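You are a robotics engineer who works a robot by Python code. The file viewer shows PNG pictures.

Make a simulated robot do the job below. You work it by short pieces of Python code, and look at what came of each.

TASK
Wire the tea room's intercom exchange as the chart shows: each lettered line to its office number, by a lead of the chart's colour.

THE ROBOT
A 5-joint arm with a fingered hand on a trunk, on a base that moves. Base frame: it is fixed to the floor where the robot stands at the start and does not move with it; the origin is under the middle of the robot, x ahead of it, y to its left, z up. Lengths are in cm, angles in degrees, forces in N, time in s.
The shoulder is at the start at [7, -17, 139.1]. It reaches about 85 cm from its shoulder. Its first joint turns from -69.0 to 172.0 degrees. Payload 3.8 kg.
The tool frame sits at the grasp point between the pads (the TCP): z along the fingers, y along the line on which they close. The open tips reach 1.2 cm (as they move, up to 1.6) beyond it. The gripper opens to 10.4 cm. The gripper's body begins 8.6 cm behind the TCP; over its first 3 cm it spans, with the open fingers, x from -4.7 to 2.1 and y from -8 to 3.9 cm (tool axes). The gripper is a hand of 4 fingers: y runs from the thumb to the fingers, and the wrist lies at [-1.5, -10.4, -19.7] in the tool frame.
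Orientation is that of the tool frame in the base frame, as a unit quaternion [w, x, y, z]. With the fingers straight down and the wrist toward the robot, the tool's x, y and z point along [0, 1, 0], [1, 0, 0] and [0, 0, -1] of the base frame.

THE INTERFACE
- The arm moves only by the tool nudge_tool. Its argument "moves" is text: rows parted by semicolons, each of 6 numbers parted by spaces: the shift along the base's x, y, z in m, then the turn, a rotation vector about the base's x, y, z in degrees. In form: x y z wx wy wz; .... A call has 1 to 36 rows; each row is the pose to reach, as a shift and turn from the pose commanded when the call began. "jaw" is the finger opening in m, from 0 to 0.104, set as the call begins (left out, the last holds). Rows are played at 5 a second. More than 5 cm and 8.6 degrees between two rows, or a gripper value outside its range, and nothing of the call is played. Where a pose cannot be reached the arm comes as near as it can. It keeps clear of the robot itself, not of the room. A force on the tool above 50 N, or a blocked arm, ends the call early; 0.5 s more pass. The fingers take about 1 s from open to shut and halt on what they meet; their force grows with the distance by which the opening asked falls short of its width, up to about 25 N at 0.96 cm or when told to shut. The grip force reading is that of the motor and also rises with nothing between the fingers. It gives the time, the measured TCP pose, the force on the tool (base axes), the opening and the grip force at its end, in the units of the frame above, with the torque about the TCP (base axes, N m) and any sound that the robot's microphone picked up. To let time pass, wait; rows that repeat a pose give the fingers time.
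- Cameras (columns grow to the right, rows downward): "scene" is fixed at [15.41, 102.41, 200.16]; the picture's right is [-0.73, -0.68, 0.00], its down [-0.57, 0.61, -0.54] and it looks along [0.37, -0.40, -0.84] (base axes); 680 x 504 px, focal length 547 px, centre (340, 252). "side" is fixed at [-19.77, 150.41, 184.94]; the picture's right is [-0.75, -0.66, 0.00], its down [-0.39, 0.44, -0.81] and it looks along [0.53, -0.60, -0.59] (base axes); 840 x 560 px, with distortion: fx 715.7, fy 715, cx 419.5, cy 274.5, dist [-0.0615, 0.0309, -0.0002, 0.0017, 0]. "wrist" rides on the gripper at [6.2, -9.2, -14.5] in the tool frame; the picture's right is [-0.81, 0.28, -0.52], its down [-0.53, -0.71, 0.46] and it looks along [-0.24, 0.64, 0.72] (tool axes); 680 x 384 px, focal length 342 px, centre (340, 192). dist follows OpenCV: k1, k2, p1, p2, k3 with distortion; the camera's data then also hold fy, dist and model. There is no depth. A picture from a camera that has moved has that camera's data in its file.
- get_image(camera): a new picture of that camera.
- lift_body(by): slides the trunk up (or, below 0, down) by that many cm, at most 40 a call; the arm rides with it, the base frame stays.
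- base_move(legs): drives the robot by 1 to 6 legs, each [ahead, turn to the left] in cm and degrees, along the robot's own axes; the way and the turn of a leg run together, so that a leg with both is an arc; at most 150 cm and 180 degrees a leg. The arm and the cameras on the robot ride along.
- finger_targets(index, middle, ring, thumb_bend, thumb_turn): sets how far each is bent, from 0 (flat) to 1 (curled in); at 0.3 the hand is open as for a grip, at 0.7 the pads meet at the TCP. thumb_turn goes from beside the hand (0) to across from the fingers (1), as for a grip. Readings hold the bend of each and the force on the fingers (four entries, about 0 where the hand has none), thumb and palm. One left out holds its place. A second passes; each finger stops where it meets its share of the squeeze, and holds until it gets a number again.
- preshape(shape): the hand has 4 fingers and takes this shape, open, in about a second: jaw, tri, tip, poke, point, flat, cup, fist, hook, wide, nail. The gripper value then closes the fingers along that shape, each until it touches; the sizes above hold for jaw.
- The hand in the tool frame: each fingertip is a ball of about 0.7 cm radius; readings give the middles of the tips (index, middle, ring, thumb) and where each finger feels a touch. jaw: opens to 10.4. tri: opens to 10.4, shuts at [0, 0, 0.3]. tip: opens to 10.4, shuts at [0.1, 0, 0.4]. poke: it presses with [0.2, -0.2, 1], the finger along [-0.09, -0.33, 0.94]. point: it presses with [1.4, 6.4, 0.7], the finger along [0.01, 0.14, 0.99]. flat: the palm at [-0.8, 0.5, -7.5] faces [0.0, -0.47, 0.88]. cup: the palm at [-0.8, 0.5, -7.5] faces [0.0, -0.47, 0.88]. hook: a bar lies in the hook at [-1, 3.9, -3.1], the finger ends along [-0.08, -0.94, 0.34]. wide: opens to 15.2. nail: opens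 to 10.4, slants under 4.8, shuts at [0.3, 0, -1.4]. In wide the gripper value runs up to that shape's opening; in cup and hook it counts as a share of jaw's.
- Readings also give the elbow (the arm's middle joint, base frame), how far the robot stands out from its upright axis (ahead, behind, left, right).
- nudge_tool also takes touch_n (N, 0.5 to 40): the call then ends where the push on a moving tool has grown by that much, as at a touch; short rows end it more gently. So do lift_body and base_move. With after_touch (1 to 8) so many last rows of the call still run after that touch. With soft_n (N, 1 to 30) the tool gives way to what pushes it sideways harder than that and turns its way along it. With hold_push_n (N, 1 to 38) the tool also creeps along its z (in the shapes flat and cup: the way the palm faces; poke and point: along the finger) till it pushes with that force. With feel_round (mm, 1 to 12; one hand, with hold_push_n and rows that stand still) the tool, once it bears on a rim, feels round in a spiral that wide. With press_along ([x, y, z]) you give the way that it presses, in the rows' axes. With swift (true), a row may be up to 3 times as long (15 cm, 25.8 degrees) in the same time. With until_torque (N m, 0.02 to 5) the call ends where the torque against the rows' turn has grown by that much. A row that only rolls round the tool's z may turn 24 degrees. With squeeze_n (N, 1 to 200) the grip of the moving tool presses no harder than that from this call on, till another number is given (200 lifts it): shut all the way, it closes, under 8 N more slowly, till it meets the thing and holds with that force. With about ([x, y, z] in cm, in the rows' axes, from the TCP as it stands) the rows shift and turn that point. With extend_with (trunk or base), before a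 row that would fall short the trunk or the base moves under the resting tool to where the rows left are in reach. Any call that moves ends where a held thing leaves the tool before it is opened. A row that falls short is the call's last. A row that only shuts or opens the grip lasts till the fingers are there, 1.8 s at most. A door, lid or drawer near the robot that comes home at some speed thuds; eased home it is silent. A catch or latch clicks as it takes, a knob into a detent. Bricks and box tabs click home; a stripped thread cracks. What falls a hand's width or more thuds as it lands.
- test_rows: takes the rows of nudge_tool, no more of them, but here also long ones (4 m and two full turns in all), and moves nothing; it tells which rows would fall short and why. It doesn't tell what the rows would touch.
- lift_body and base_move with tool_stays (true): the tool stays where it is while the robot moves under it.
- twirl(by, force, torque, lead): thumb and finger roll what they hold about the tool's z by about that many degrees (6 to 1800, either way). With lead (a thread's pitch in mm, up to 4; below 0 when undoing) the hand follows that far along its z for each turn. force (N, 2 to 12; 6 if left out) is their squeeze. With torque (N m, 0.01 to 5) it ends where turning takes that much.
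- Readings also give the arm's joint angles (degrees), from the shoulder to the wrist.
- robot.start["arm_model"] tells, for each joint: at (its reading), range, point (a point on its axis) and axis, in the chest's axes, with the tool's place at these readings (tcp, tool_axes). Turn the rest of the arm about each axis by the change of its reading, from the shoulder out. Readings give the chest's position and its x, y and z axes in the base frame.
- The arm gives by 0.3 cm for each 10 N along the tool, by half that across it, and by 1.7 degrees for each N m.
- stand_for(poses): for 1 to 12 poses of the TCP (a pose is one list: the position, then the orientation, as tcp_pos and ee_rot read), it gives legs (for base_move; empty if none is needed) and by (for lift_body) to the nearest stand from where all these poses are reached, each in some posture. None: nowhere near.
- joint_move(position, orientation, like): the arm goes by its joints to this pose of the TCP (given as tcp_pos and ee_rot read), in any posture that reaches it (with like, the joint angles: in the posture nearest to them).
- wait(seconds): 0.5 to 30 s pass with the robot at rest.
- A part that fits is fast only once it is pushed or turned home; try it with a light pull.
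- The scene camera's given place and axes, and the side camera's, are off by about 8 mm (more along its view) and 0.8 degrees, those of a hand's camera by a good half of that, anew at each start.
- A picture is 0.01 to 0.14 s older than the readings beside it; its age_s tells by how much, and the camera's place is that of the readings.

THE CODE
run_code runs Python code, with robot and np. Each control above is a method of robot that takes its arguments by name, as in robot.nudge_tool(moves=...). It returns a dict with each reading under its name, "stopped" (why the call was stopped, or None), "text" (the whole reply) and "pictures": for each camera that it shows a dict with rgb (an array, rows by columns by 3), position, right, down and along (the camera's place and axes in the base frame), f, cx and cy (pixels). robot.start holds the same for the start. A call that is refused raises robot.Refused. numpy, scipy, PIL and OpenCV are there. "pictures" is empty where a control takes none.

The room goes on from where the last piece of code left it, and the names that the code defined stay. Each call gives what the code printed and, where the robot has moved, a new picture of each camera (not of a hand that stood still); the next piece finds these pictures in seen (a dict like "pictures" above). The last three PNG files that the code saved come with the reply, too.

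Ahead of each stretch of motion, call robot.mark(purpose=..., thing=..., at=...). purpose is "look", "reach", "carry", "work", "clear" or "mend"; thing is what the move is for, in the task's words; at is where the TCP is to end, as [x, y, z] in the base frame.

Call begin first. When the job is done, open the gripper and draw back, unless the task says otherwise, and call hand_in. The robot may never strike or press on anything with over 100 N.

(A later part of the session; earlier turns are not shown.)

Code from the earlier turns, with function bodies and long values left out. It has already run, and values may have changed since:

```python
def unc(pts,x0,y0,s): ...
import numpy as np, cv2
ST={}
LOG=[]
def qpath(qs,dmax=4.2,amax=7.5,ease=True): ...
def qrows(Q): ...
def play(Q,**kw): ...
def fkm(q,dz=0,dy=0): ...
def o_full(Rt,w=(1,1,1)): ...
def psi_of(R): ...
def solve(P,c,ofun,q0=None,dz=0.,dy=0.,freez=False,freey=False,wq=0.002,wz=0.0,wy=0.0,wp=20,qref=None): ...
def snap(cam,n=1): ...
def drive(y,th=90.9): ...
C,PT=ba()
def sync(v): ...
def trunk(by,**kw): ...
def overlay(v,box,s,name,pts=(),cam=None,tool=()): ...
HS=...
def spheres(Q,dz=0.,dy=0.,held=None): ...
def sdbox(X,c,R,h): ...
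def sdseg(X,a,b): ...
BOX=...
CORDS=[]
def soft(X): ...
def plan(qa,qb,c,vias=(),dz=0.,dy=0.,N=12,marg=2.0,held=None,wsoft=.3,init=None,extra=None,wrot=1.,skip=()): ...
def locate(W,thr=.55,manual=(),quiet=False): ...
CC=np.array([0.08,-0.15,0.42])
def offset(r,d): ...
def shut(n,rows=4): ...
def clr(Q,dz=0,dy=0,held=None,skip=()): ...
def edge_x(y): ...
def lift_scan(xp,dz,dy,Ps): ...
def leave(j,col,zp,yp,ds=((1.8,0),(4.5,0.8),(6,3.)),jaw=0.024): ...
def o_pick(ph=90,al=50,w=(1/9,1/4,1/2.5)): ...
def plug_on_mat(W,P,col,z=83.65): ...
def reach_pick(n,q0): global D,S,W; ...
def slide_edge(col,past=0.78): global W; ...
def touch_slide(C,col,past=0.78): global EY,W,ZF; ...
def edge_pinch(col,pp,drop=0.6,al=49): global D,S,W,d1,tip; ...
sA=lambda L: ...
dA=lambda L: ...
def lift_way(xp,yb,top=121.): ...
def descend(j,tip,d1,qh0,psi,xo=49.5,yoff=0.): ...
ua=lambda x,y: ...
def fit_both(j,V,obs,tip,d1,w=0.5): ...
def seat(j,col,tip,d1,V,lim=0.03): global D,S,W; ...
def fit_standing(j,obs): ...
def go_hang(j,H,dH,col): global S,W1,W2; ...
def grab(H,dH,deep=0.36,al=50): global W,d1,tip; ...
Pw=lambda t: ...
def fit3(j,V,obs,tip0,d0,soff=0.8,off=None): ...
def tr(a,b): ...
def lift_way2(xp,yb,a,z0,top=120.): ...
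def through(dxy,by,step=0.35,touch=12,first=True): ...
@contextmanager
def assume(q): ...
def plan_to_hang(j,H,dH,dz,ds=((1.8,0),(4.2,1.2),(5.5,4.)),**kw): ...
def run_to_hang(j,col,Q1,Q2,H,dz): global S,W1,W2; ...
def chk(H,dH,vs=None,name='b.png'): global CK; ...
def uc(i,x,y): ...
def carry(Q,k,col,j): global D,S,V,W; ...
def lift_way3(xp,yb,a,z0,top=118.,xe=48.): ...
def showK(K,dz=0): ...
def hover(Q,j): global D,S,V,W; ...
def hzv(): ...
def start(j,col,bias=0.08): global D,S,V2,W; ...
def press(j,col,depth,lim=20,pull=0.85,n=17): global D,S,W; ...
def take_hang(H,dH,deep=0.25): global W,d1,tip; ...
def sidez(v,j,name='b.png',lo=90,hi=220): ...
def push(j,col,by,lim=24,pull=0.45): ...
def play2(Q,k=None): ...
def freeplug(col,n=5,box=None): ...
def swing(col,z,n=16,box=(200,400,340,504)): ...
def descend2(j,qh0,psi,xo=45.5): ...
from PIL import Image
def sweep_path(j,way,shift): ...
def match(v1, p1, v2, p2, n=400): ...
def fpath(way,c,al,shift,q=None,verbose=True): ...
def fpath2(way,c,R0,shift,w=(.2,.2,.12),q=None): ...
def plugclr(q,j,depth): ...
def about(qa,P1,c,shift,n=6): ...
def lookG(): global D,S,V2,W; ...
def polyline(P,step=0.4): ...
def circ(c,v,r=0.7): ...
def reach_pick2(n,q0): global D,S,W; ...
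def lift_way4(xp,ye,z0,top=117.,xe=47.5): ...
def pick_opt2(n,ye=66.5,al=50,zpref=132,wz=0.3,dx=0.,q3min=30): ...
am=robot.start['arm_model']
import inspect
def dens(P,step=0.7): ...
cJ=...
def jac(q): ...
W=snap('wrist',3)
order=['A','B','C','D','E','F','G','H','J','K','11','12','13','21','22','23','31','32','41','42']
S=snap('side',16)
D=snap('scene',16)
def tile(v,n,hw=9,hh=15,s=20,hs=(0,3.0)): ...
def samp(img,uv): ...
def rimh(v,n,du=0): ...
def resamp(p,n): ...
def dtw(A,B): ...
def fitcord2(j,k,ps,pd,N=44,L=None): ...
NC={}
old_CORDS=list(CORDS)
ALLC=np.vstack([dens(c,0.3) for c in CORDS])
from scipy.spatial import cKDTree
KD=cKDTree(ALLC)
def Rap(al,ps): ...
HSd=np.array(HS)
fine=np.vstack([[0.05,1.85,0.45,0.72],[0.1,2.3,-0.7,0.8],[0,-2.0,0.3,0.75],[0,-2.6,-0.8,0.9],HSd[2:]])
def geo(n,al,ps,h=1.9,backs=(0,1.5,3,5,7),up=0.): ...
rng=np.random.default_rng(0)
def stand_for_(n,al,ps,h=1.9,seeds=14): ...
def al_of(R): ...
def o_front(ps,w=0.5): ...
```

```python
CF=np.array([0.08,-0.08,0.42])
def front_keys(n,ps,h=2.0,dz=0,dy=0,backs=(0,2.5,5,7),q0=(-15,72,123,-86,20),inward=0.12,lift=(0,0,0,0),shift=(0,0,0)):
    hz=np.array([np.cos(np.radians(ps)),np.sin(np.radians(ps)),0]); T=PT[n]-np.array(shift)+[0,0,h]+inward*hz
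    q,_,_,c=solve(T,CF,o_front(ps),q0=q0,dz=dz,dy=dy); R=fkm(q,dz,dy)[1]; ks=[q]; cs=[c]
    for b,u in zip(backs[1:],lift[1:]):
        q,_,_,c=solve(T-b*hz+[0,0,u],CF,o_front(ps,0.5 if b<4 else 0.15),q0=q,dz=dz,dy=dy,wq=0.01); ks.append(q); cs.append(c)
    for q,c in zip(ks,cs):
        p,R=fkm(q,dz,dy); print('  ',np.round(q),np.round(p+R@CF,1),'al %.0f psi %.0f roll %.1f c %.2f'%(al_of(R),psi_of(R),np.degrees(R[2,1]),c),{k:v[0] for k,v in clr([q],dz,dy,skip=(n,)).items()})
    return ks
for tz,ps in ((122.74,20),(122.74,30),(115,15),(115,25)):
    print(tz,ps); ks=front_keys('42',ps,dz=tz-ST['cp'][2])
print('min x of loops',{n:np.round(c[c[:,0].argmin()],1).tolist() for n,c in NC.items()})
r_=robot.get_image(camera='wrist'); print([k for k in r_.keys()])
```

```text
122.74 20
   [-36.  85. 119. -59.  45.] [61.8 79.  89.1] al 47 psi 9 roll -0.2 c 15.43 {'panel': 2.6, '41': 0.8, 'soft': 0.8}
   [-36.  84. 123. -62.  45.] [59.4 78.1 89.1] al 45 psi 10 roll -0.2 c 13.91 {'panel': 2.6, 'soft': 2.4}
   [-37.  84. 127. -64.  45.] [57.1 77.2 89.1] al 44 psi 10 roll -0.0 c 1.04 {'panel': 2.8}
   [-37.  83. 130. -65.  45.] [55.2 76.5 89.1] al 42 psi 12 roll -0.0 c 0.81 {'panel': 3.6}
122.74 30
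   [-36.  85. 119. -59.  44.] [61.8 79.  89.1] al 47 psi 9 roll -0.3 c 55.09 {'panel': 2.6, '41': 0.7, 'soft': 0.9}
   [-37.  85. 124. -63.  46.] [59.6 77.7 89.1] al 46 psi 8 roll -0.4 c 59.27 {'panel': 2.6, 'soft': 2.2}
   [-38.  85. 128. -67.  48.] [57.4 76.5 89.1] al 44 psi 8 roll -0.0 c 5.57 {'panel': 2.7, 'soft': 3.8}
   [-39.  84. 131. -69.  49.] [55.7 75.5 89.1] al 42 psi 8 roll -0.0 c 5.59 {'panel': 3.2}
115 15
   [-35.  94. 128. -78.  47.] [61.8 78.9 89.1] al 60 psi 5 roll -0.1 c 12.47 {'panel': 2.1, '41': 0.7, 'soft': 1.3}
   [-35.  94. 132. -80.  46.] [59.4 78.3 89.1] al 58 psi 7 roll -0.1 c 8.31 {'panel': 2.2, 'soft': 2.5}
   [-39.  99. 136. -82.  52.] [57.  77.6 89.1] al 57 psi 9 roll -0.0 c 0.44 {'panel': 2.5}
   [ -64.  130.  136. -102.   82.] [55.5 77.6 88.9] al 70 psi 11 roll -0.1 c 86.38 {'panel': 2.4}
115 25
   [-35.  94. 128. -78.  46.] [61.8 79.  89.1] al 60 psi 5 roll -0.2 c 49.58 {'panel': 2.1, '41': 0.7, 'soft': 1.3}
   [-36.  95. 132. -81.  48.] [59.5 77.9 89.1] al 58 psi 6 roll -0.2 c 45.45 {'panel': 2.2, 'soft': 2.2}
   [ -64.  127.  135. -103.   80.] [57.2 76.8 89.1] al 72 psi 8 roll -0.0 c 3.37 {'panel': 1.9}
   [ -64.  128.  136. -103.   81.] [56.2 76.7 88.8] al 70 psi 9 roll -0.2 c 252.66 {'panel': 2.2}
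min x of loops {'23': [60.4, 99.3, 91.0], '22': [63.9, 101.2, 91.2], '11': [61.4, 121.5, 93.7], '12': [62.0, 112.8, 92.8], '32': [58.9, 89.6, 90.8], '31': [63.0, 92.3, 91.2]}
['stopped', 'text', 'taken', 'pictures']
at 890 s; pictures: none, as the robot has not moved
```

```python
for tz,ps in ((122.74,-2),(122.74,2)):
    print(tz,ps); ks=front_keys('42',ps,dz=tz-ST['cp'][2],lift=(0,0,0.3,1.0))
ks=front_keys('42',0,lift=(0,0,0.3,1.0))
K=plan(ST['q'],ks[-1],CC,N=12,marg=3.0,wsoft=1.5)
Q=qpath(list(K)+ks[-2:0:-1],dmax=3.0)
for q in Q[::2]+[Q[-1]]: print(np.round(q),np.round(fkm(q)[0],1))
print(len(Q),clr(Q[:-2]))
print(robot.test_rows(moves=qrows(Q))['text'][:300])
```

```text
122.74 -2
   [-17.  61. 118. -74.  20.] [61.8 78.9 89.1] al 48 psi -2 roll 0.0 c 0.00 {'panel': 2.6, '41': 0.7, 'soft': 0.6}
   [-14.  57. 121. -77.  17.] [59.3 79.  89.1] al 46 psi -2 roll 0.0 c 0.00 {'panel': 2.6, 'soft': 2.3}
   [-12.  53. 124. -81.  14.] [56.8 79.1 89.4] al 44 psi -2 roll 0.0 c 0.00 {'panel': 3.0}
   [ -9.  49. 127. -85.  11.] [54.8 79.1 90.1] al 42 psi -2 roll 0.0 c 0.00 {}
122.74 2
   [-21.  65. 119. -69.  23.] [61.8 78.9 89.1] al 49 psi 2 roll -0.0 c 0.00 {'panel': 2.5, '41': 0.7, 'soft': 0.7}
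   [-18.  61. 122. -73.  19.] [59.3 78.8 89.1] al 47 psi 2 roll 0.0 c 0.00 {'panel': 2.6, 'soft': 2.5}
   [-16.  56. 125. -77.  15.] [56.8 78.7 89.4] al 45 psi 2 roll 0.0 c 0.00 {'panel': 3.0}
   [-13.  53. 128. -82.  12.] [54.8 78.7 90.1] al 44 psi 2 roll 0.0 c 0.00 {}
   [-19.  63. 119. -72.  22.] [61.8 78.9 89.1] al 48 psi -0 roll -0.0 c 0.00 {'panel': 2.6, '41': 0.7, 'soft': 0.7}
   [-16.  59. 122. -75.  18.] [59.3 78.9 89.1] al 47 psi 0 roll 0.0 c 0.00 {'panel': 2.6, 'soft': 2.4}
   [-14.  54. 125. -79.  14.] [56.8 78.9 89.4] al 45 psi 0 roll 0.0 c 0.00 {'panel': 3.0}
   [-11.  51. 127. -83.  11.] [54.8 78.9 90.1] al 43 psi 0 roll 0.0 c 0.00 {}
[-44.  96.  89.  73.   4.] [45.1 74.  94. ]
[-40.  91.  93.  56.   9.] [45.5 77.8 92. ]
[-37.  86.  98.  38.  13.] [46.1 81.1 90.5]
[-34.  82. 103.  20.  15.] [47.  83.5 89.6]
[-32.  77. 109.   3.  16.] [48.1 85.  89.4]
[-29.  73. 114. -15.  16.] [49.4 85.6 89.6]
[-25.  68. 119. -32.  15.] [50.8 85.3 90.3]
[-21.  63. 124. -50.  14.] [52.3 84.  91. ]
[-16.  57. 127. -67.  13.] [53.6 81.8 91.2]
[-11.  51. 127. -83.  12.] [54.8 79.  90.4]
[-16.  59. 122. -75.  18.] [59.  79.  89.5]
[-16.  59. 122. -75.  18.] [59.  79.  89.5]
21 {'panel': (3.9, 18, 4)}
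every row is in reach
fingertips at the last pose, as now bent (base frame): [[59.3, 84.7, 89.3], [56.3, 78.5, 93.4], [56.8, 78.3, 95.1], [59.2, 73.0, 89.4]]
at 892 s; pictures: scene, wrist, side
```

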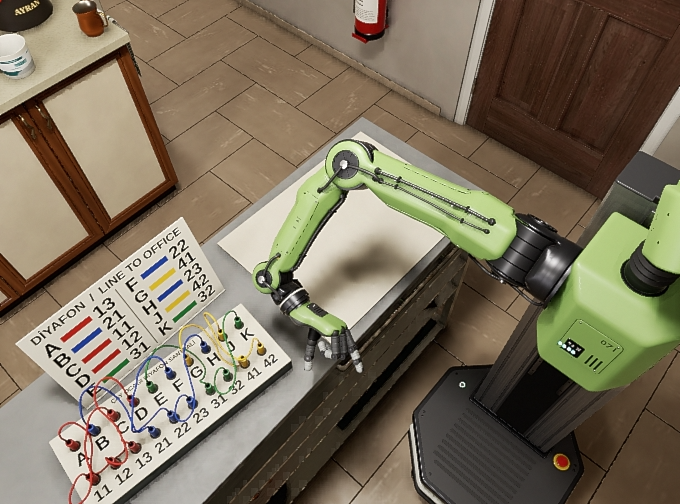

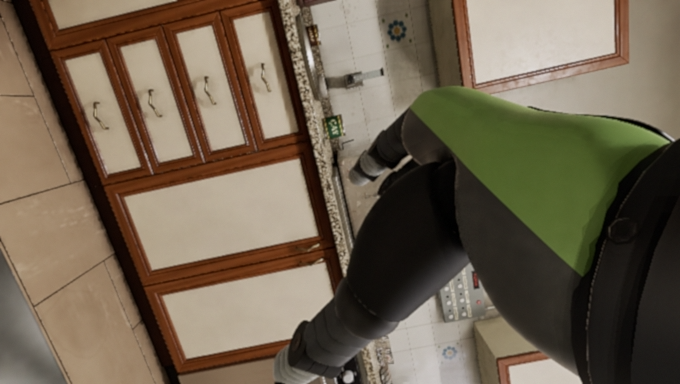

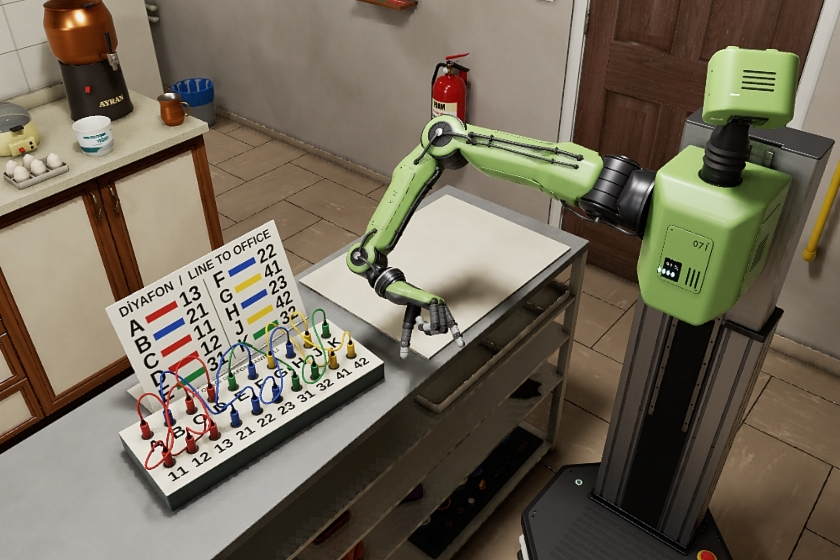

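```python
robot.mark(purpose='mend',thing='yellow plug in 42, standing 2 mm proud: take it to press it home',at=[float(v) for v in np.round(fkm(ks[0])[0],1)])
Q=list(Q)
if np.abs(Q[-1]-Q[-2]).max()<1e-6: Q=Q[:-1]
r=play(Q,jaw=0.026)
def lookp(n,name='a.png',box=(170,170,400,320),s=6,hs=(0,3.0)):
    global W,S,D,LB
    W=snap('wrist',4);S=snap('side',6);D=snap('scene',4); LB=(box[0],box[1],s)
    th=np.linspace(0,2*np.pi,9)[:-1]; ring=np.c_[np.cos(th),np.sin(th),0*th]*0.7
    P=np.vstack([PT[n]+[0,0,h]+ring for h in hs]+[np.array([PT[m] for m in order if m!=n])])
    a=overlay(W,box,s,None,pts=P); Image.fromarray((255*(np.clip(a,0,255)/255.)**0.75).astype('uint8')).save(name)
lookp('42')
print('pinch rel',ST['p']+ST['R']@CF-PT['42'],'al %.0f psi %.0f'%(al_of(ST['R']),psi_of(ST['R'])),ST['tips'][[0,3]])
```

```text
t896.9 p[59.1  78.93 89.53] q[-16.3  58.6 121.8 -75.5  17.9] b[10.95 36.66 91.  ] z122.99 F[ 0.6 -0.1  0. ] w2.32 g0.0 
   > joints allow a turn about the tool's z of: [0.0, 0.0]
pinch rel [-2.32 -0.05  2.04] al 47 psi 0 [[-0.01  1.97  0.38]
 [ 0.   -2.05  0.3 ]]
at 897 s; pictures: scene, wrist, side, a.png
```

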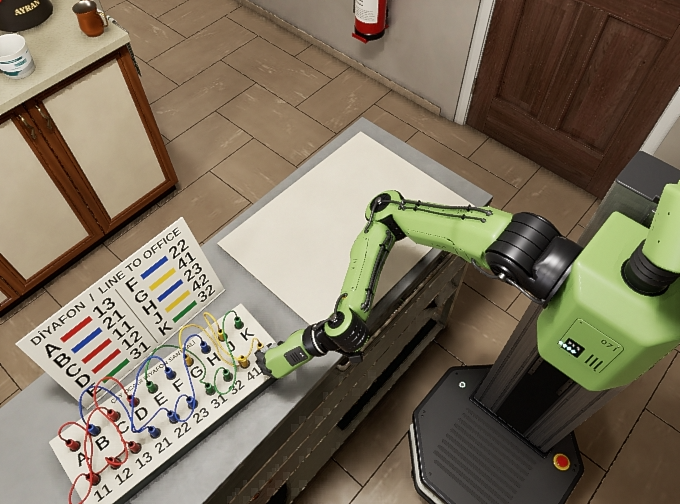

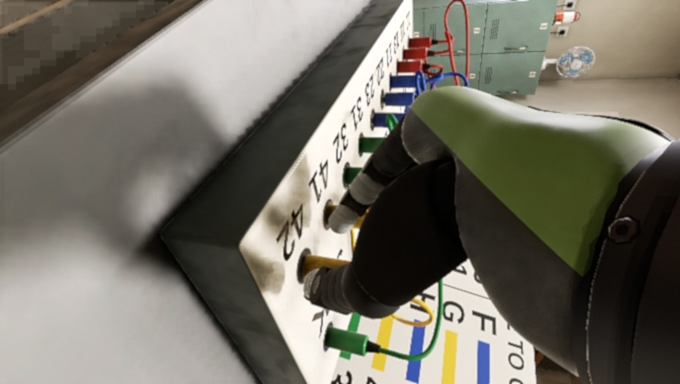

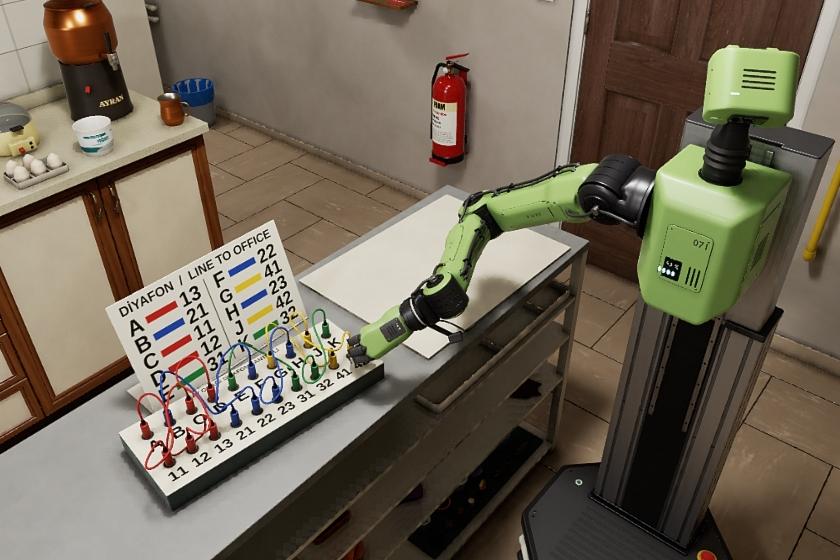

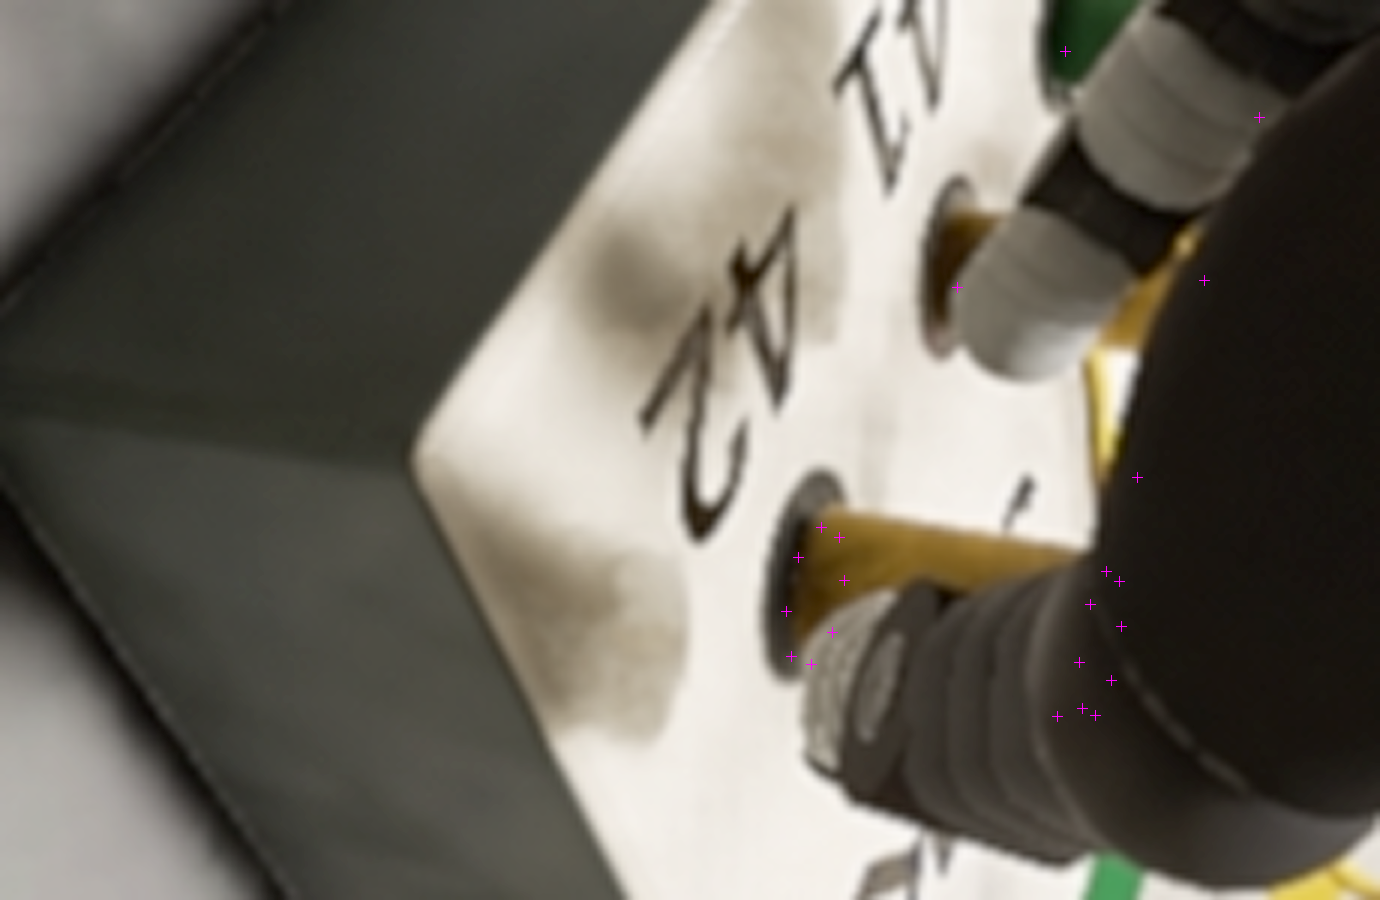

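```python
ul=lambda x,y: unc([(x,y)],*LB)[0]
P=np.array([PT[m] for m in order])
Image.fromarray(overlay(W,(280,90,440,384),5,None,pts=P)).save('b.png')
V=locate(W,manual=[('42',ul(805,576)),('41',ul(949,267))])
print(V['tp']+V['tR']@CF-PT['42'])
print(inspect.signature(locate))
```

```text
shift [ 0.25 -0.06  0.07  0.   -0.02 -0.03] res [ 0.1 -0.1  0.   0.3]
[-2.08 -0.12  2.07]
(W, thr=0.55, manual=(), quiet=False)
at 897 s; pictures: b.png
```

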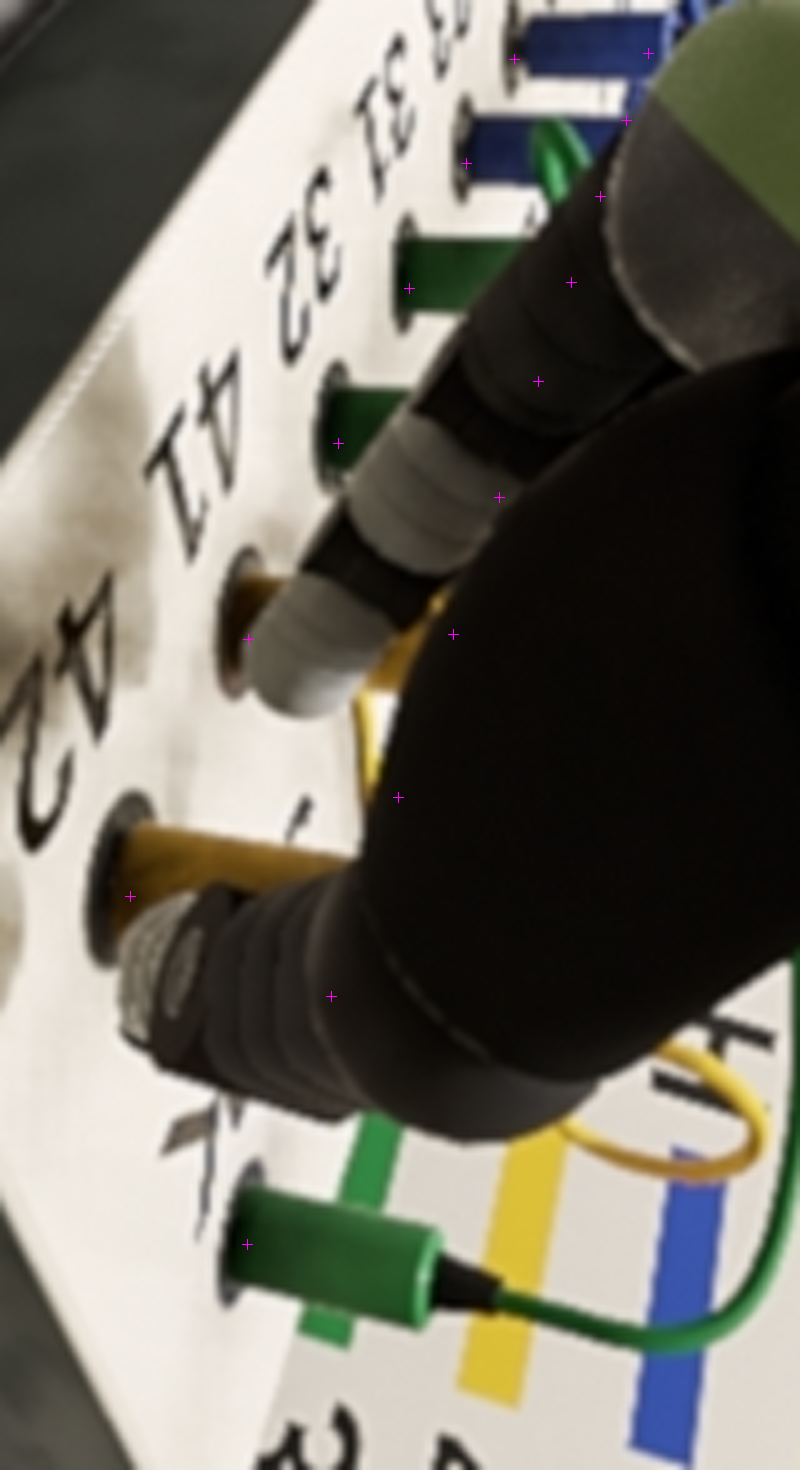

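```python
ub_=lambda x,y: unc([(x,y)],280,90,5)[0]
V=locate(W,manual=[('42',ul(805,576)),('41',ul(949,267)),('32',ub_(333,425)),('31',ub_(404,274)),('23',ub_(463,150)),('22',ub_(513,46)),('K',ub_(241,1234))])
print(V['tp']+V['tR']@CF-PT['42'])
sh=V['shift'][:3].copy(); assert np.linalg.norm(sh)<0.5
sync(W)
kk=front_keys('42',0,backs=(0,1.2),lift=(0,0),q0=ST['q'],shift=sh,h=2.05)
r=play(qpath([ST['q'],kk[1],kk[0]],dmax=1.0,amax=4),touch_n=5)
print('pinch rel',ST['p']+ST['R']@CF+sh-PT['42'])
e=ST['p']+ST['R']@CF+sh-PT['42']
if not r['stopped'] and -0.1<e[0]<0.35 and abs(e[1])<0.35:
    r=shut(17,5); dcur=ST['R'].T@np.array([0,0,-1.]); print('offset',offset(r,dcur),ST['tips'][[0,3]])
lookp('42')
```

```text
shift [ 0.3  -0.03  0.05 -0.04  0.    0.01] res [ 0.  -0.1  0.1  0.2 -0.1  0.7  0.3 -0.2  0.1 -0.3 -0.4  0.1 -0.  -0.1]
[-2.04 -0.1   2.05]
   [-18.  62. 119. -72.  21.] [61.5 78.9 89.1] al 48 psi -0 roll -0.0 c 0.00 {'panel': 2.6, '41': 0.8, 'soft': 0.8}
   [-17.  60. 121. -74.  19.] [60.3 78.9 89.1] al 48 psi 0 roll 0.0 c 0.00 {'panel': 2.6, '41': 1.3, 'soft': 1.6}
t898.3 p[61.28 78.98 89.37] q[-18.1  62.1 118.9 -72.1  20.7] b[10.95 36.66 91.  ] z122.99 F[-0.3 -0.7 -0.3] w2.32 g0.1 
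   > joints allow a turn about the tool's z of: [0.0, 0.0]
pinch rel [ 0.17 -0.03  1.94]
t900.3 p[61.31 78.99 89.37] q[-18.1  62.1 118.9 -72.1  20.8] b[10.95 36.66 91.  ] z122.99 F[ 0.5  0.1 -0.1] w0.82 g17.0 
   > mean force: [0.22, -0.18, 0.17]
   > touch: [[0.16, 0.67, 0.37], -, -, [0.12, -0.66, 0.3]]
   > joints allow a turn about the tool's z of: [0.0, 0.0]
offset -0.1773694523050695 [[ 0.17  1.15  0.45]
 [ 0.   -1.16  0.32]]
at 900 s; pictures: scene, wrist, side, a.png
```

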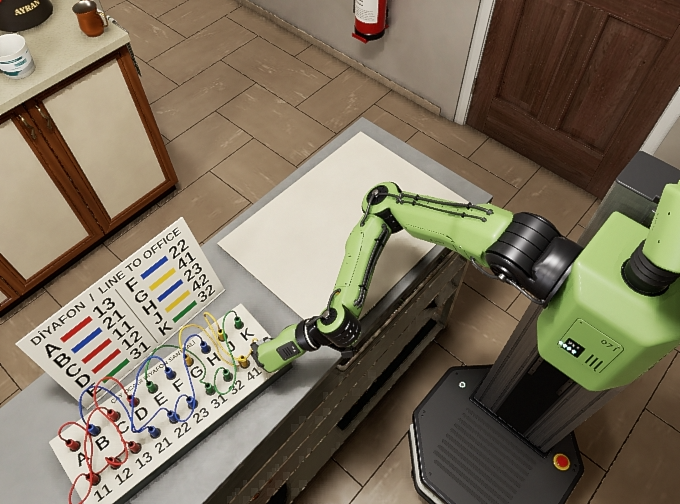

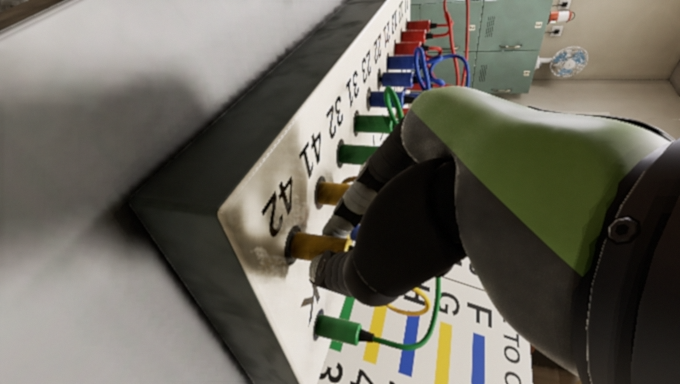

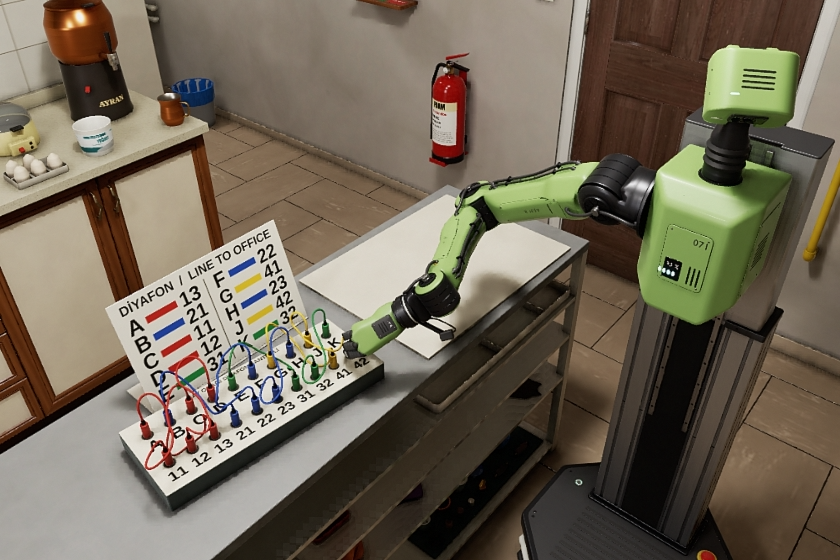

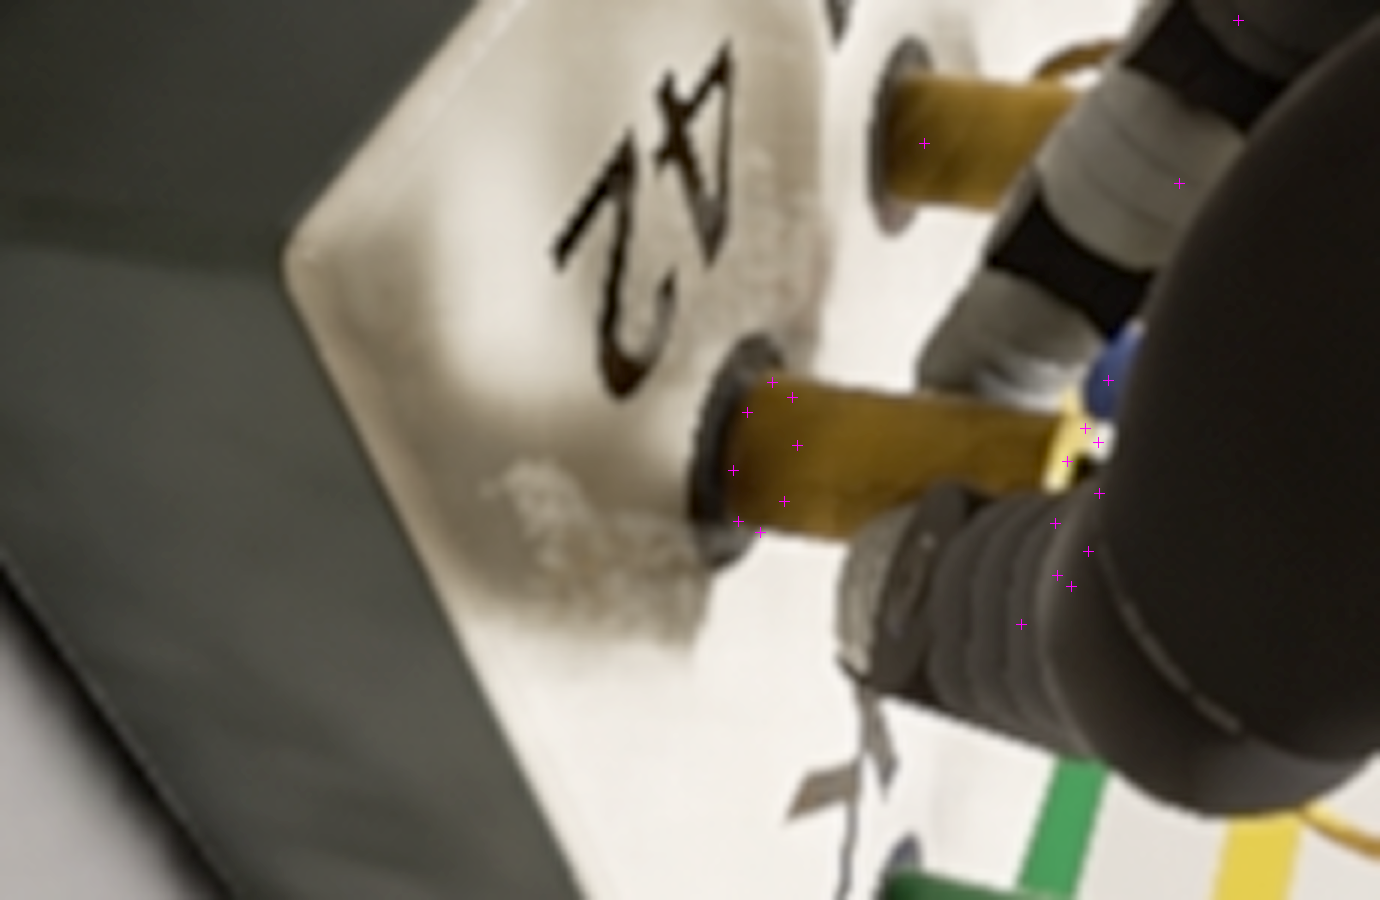

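```python
robot.mark(purpose='mend',thing='yellow plug in 42: press it fully home',at=[float(v) for v in np.round(ST['p']-[0,0,0.4],1)])
r=trunk(-1.4,touch_n=17)
print('offset',offset(r,dcur))
lookp('42')
```

```text
t902.0 p[61.27 79.05 88.97] q[-18.1  63.2 119.9 -72.9  21.4] b[10.95 36.66 91.  ] z121.53 F[ 1.1 -1.4  6.1] w0.78 g16.9 STOP: the force on the tool changed by as much as was asked; the commanded pose is now the measured one
   > touch: [[0.03, 0.69, 0.43], -, -, [-0.2, -0.79, 0.32]]
   > stopped: the force on the tool changed by as much as was asked; the commanded pose is now the measured one
offset 0.05967754042382336
at 902 s; pictures: scene, wrist, side, a.png
```

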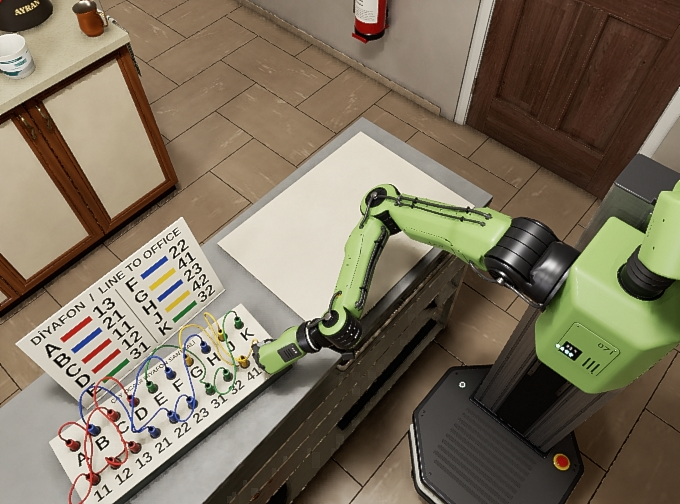

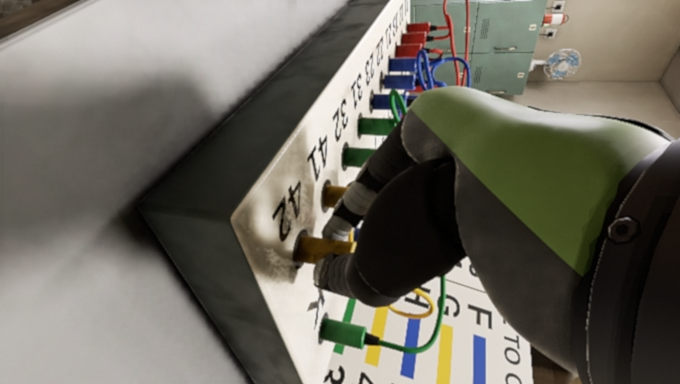

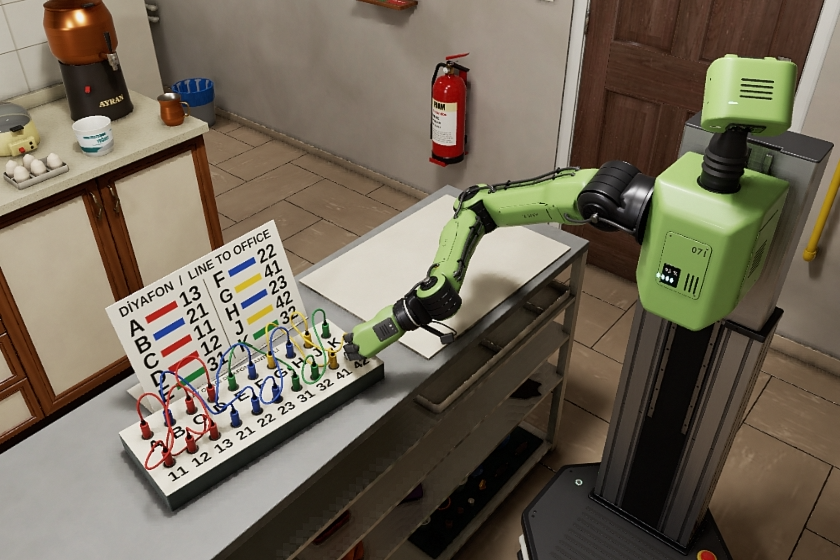

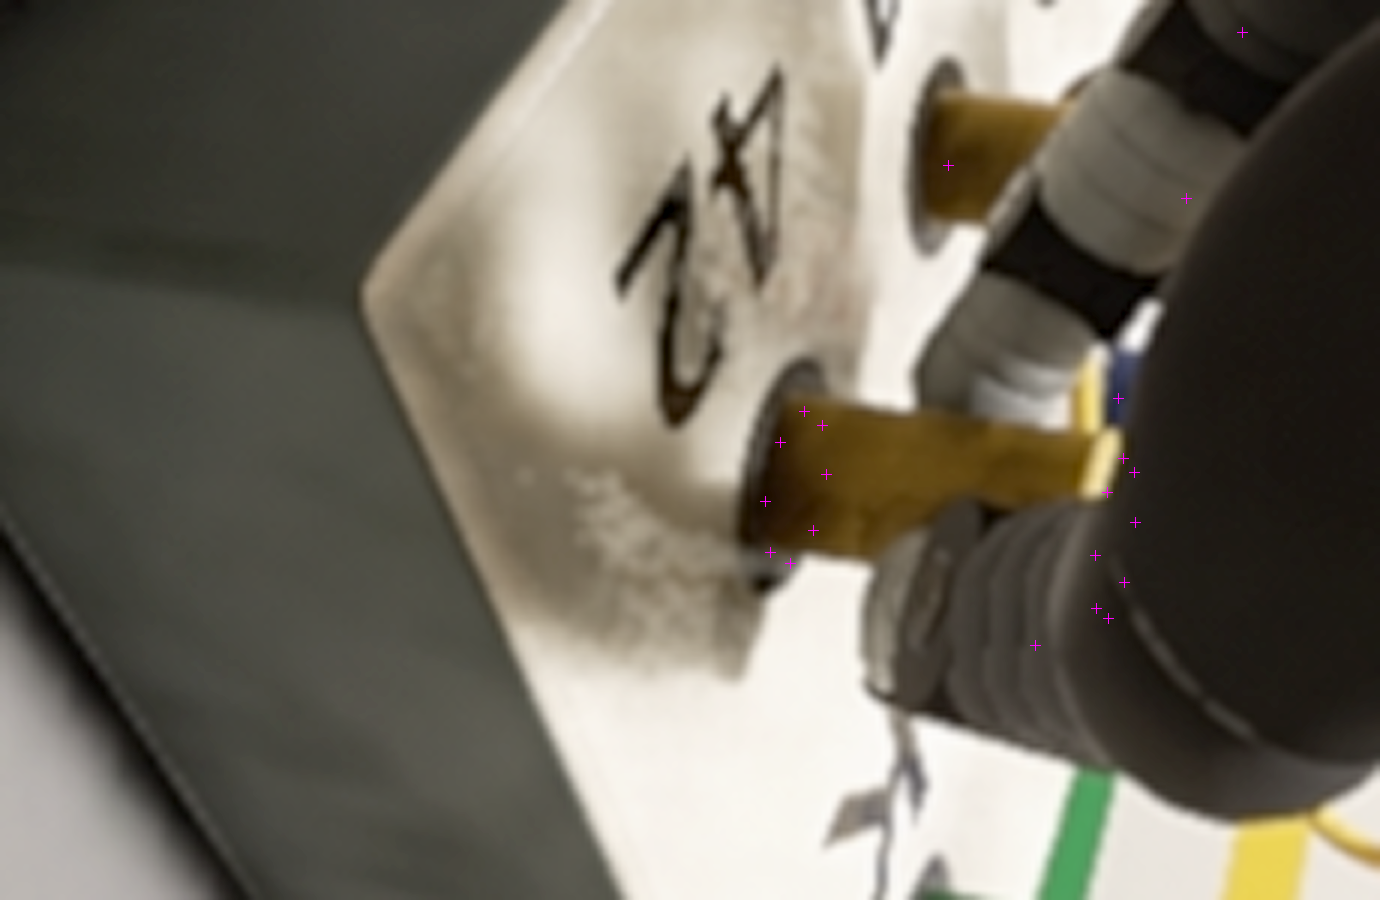

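```python
for i,l in enumerate(LOG):
    if 'heard' in l and 'heard' in l.get('text',''): print(i,l['time'],l['heard'],end=' | ')
print()
for i0 in (122,234,247,312,343,362):
    for l in LOG[i0-2:i0+3]:
        print(i0,l['time'],l['tcp_pos'][2],round(l['chest position'][2],2),l['contact_force'],l['grip_force'],'STOP' if l['stopped'] else '',l.get('heard',''))
    print()
print(LOG[-1]['text'])
```

```text
27 64.5 snap | 44 97.0 snap | 55 121.2 thud | 88 183.2 snap | 101 211.1 snap | 122 264.3 snap | 137 292.4 snap | 158 347.9 snap | 172 375.0 snap | 196 434.5 snap | 216 475.7 snap | 234 526.6 snap | 247 550.7 snap | 270 618.7 snap | 292 661.7 snap | 312 709.7 snap | 325 733.9 snap | 343 779.7 snap | 362 826.1 snap | 374 849.4 snap | 388 877.7 snap | 
122 261.2 91.36 130.17 [-0.6, 0.1, -0.1] 5.1  
122 261.9 91.54 130.15 [-1.2, 0.9, -0.5] 15.7  
122 264.3 88.89 126.89 [0.3, 3.1, 14.8] 15.7  snap
122 265.1 89.32 128.18 [-0.2, 7.3, -11.9] 16.3  
122 268.2 93.09 128.23 [0.0, 0.6, 0.1] 0.1  

234 522.4 91.26 127.12 [0.8, -0.7, -0.4] 4.8  
234 524.0 91.27 127.12 [0.2, 0.5, -0.2] 17.7  
234 526.6 88.86 124.43 [1.5, 0.2, 11.1] 16.8  snap
234 528.0 89.54 125.9 [1.0, 2.8, -10.8] 16.9  
234 531.2 92.74 125.64 [0.5, -1.3, 0.1] 0.2  

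247 547.6 90.51 133.18 [0.1, 1.0, 4.8] 5.5  
247 548.5 90.57 133.19 [1.7, 2.1, 4.8] 17.3  
247 550.7 88.48 130.75 [2.0, 0.7, 13.3] 16.6  snap
247 552.1 88.93 132.01 [2.1, 6.5, -11.8] 16.8  
247 555.6 97.69 131.97 [0.0, -0.1, -0.5] 0.0  

312 707.0 90.5 125.37 [0.3, 0.5, 5.8] 5.7  
312 707.7 90.46 125.39 [1.0, 0.6, 2.6] 16.8  
312 709.7 88.53 123.3 [1.8, 0.1, 14.7] 16.4  snap
312 710.9 88.89 124.33 [-2.0, 1.0, -11.3] 16.6  
312 714.1 97.23 124.3 [-0.9, -0.8, -0.4] 0.1  

343 776.9 90.92 131.69 [-0.7, 0.4, 3.1] 16.9  
343 778.8 89.16 129.5 [0.6, 0.1, 15.0] 17.1  
343 779.7 88.52 128.82 [1.3, -0.1, 21.9] 16.6  snap
343 781.0 89.03 130.16 [-1.1, 4.2, -8.8] 16.6  
343 784.0 97.31 129.99 [-0.2, -0.7, 0.0] 0.1  

362 823.2 90.86 131.32 [-0.3, 0.4, 3.4] 5.4  
362 824.1 90.99 131.34 [-0.5, 1.4, 4.5] 17.7  
362 826.1 88.78 128.9 [3.4, -1.9, 17.7] 16.7  snap
362 827.5 89.3 130.09 [-0.8, 2.4, -10.0] 17.2  
362 830.9 97.04 130.22 [-0.1, -0.8, -0.1] 0.0  

time: 902.0
tcp_pos: [61.27, 79.05, 88.97]
ee_rot: [0.413, 0.0, 0.911, 0.005]
contact_force: [1.1, -1.4, 6.1]
moment: [-0.02, 0.0, -0.02]
gripper_width: 0.78
grip_force: 16.9
shape: tip
bend: [0.67, 1.0, 1.0, 0.67, 1.0]
finger forces: [15.2, 0.0, 0.0, 0.0, 17.4, 0.0]
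fingertips: [[0.17, 1.15, 0.45], [-0.86, -0.22, -5.86], [-2.43, -0.36, -6.55], [-0.22, -1.26, 0.34]]
touch: [[0.03, 0.69, 0.43], -, -, [-0.2, -0.79, 0.32]]
joint angles: [-18.1, 63.2, 0.0, 119.9, 0.0, -72.9, 21.4]
elbow: [58.06, 42.33, 106.22]
trunk travel left (down, up): [-67.0, 27.0]
robot x, y, heading: [10.95, 36.66, 91.0]
stands out: [46.1, 27.2, 30.9, 55.0]
chest position: [11.0, 36.31, 121.53]
chest axes: [[-0.0166, 0.9999, 0.0011], [-0.9999, -0.0166, -0.0003], [-0.0002, -0.0011, 1.0]]
stopped: the force on the tool changed by as much as was asked; the commanded pose is now the measured one
at 902 s; pictures: none, as the robot has not moved
```

```python
robot.mark(purpose='mend',thing='yellow plug in 42: lift it clear of the spring and press it home afresh',at=[float(v) for v in np.round(ST['p'],1)])
r=trunk(2.3,touch_n=26); print('offset',offset(r,dcur))
lookp('42')
```

```text
t904.0 p[61.38 79.18 90.72] q[-18.3  62.8 119.2 -72.3  21.2] b[10.95 36.67 91.  ] z123.87 F[ 2.1 -2.5 -8.9] w0.80 g16.5 
   > touch: [[0.21, 0.76, 0.42], -, -, [0.66, -0.82, 0.42]]
offset 0.12072350827527528
at 904 s; pictures: scene, wrist, side, a.png
```

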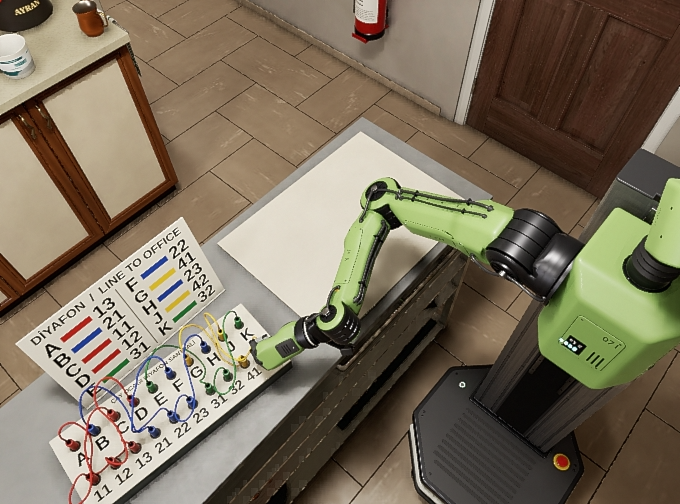

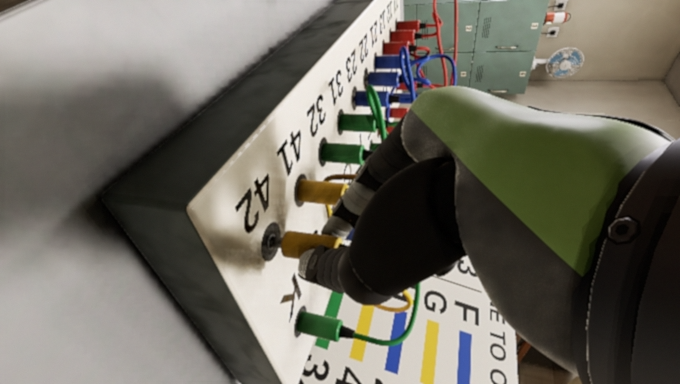

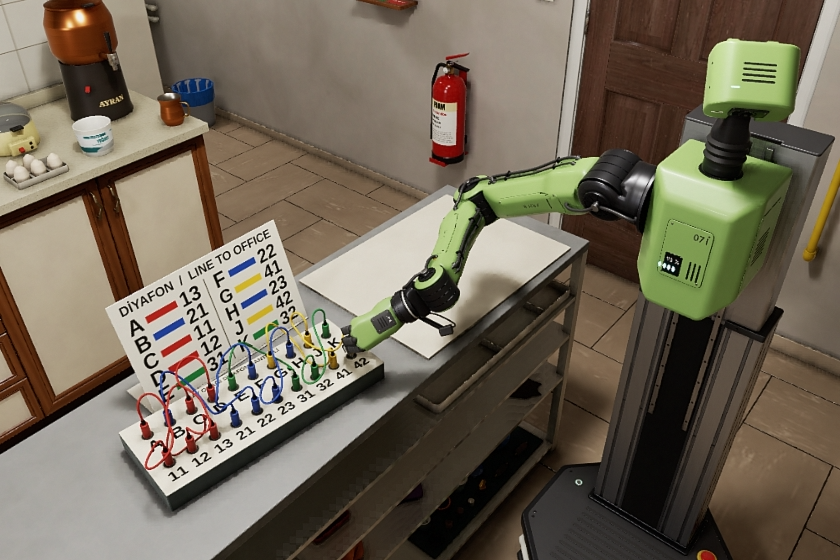

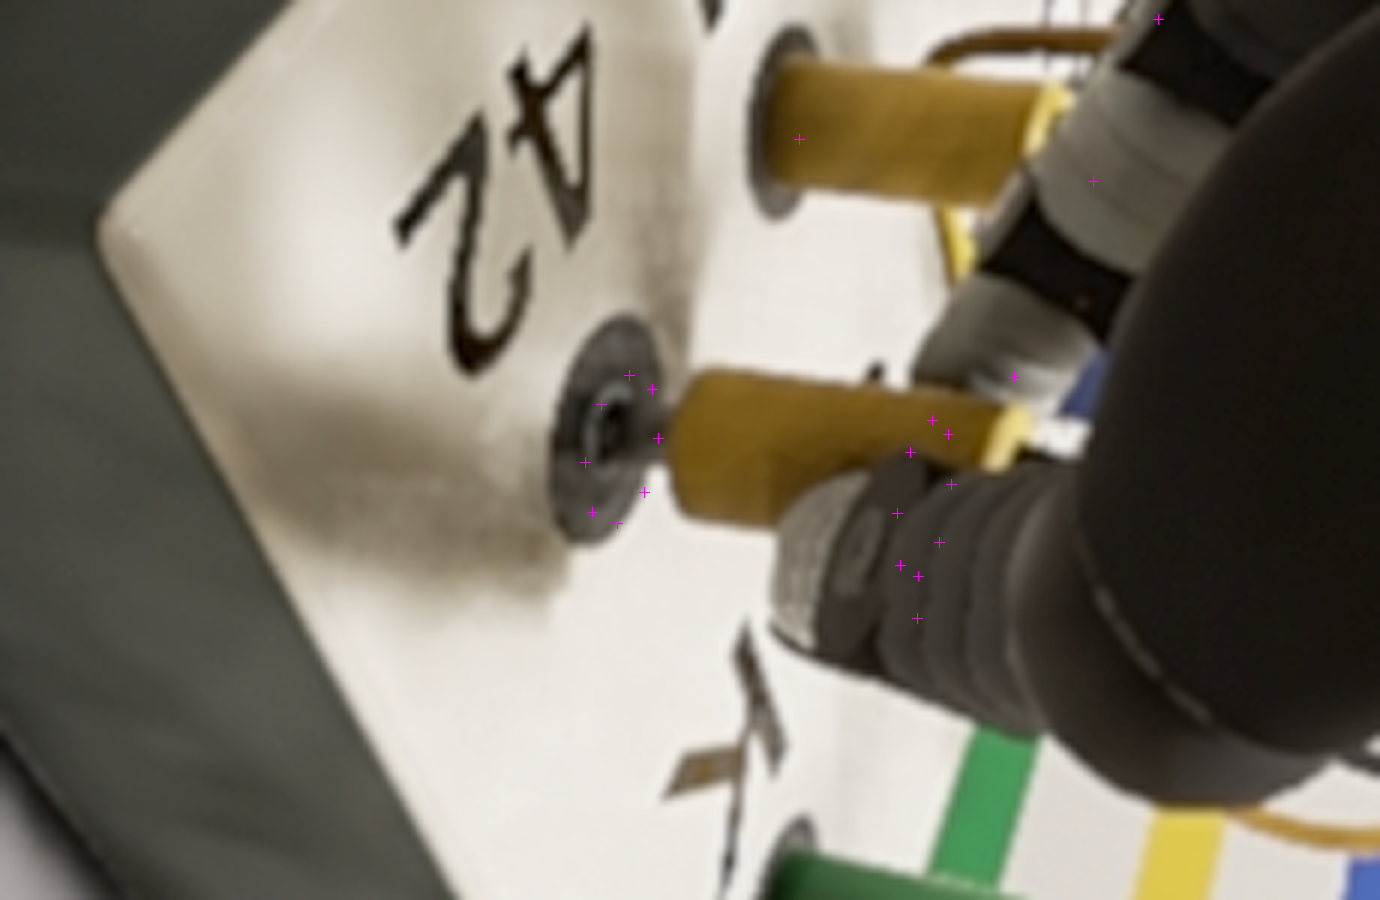

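```python
r=trunk(-3.4,touch_n=25); print('offset',offset(r,dcur))
lookp('42')
```

```text
t906.5 p[60.41 79.15 88.56] q[-17.6  62.2 120.8 -73.5  20.7] b[10.95 36.67 91.  ] z121.07 F[-4.8 -1.8  0.1] w0.49 g4.6 STOP: the held thing left the tool; the commanded pose is now the measured one
   > touch: [[-0.09, 0.22, 0.63], -, -, [-0.19, -0.36, 0.49]]
   > stopped: the held thing left the tool; the commanded pose is now the measured one
   > the hand was carried 1.1 cm aside
offset 0.9676266782752804
at 907 s; pictures: scene, wrist, side, a.png
```

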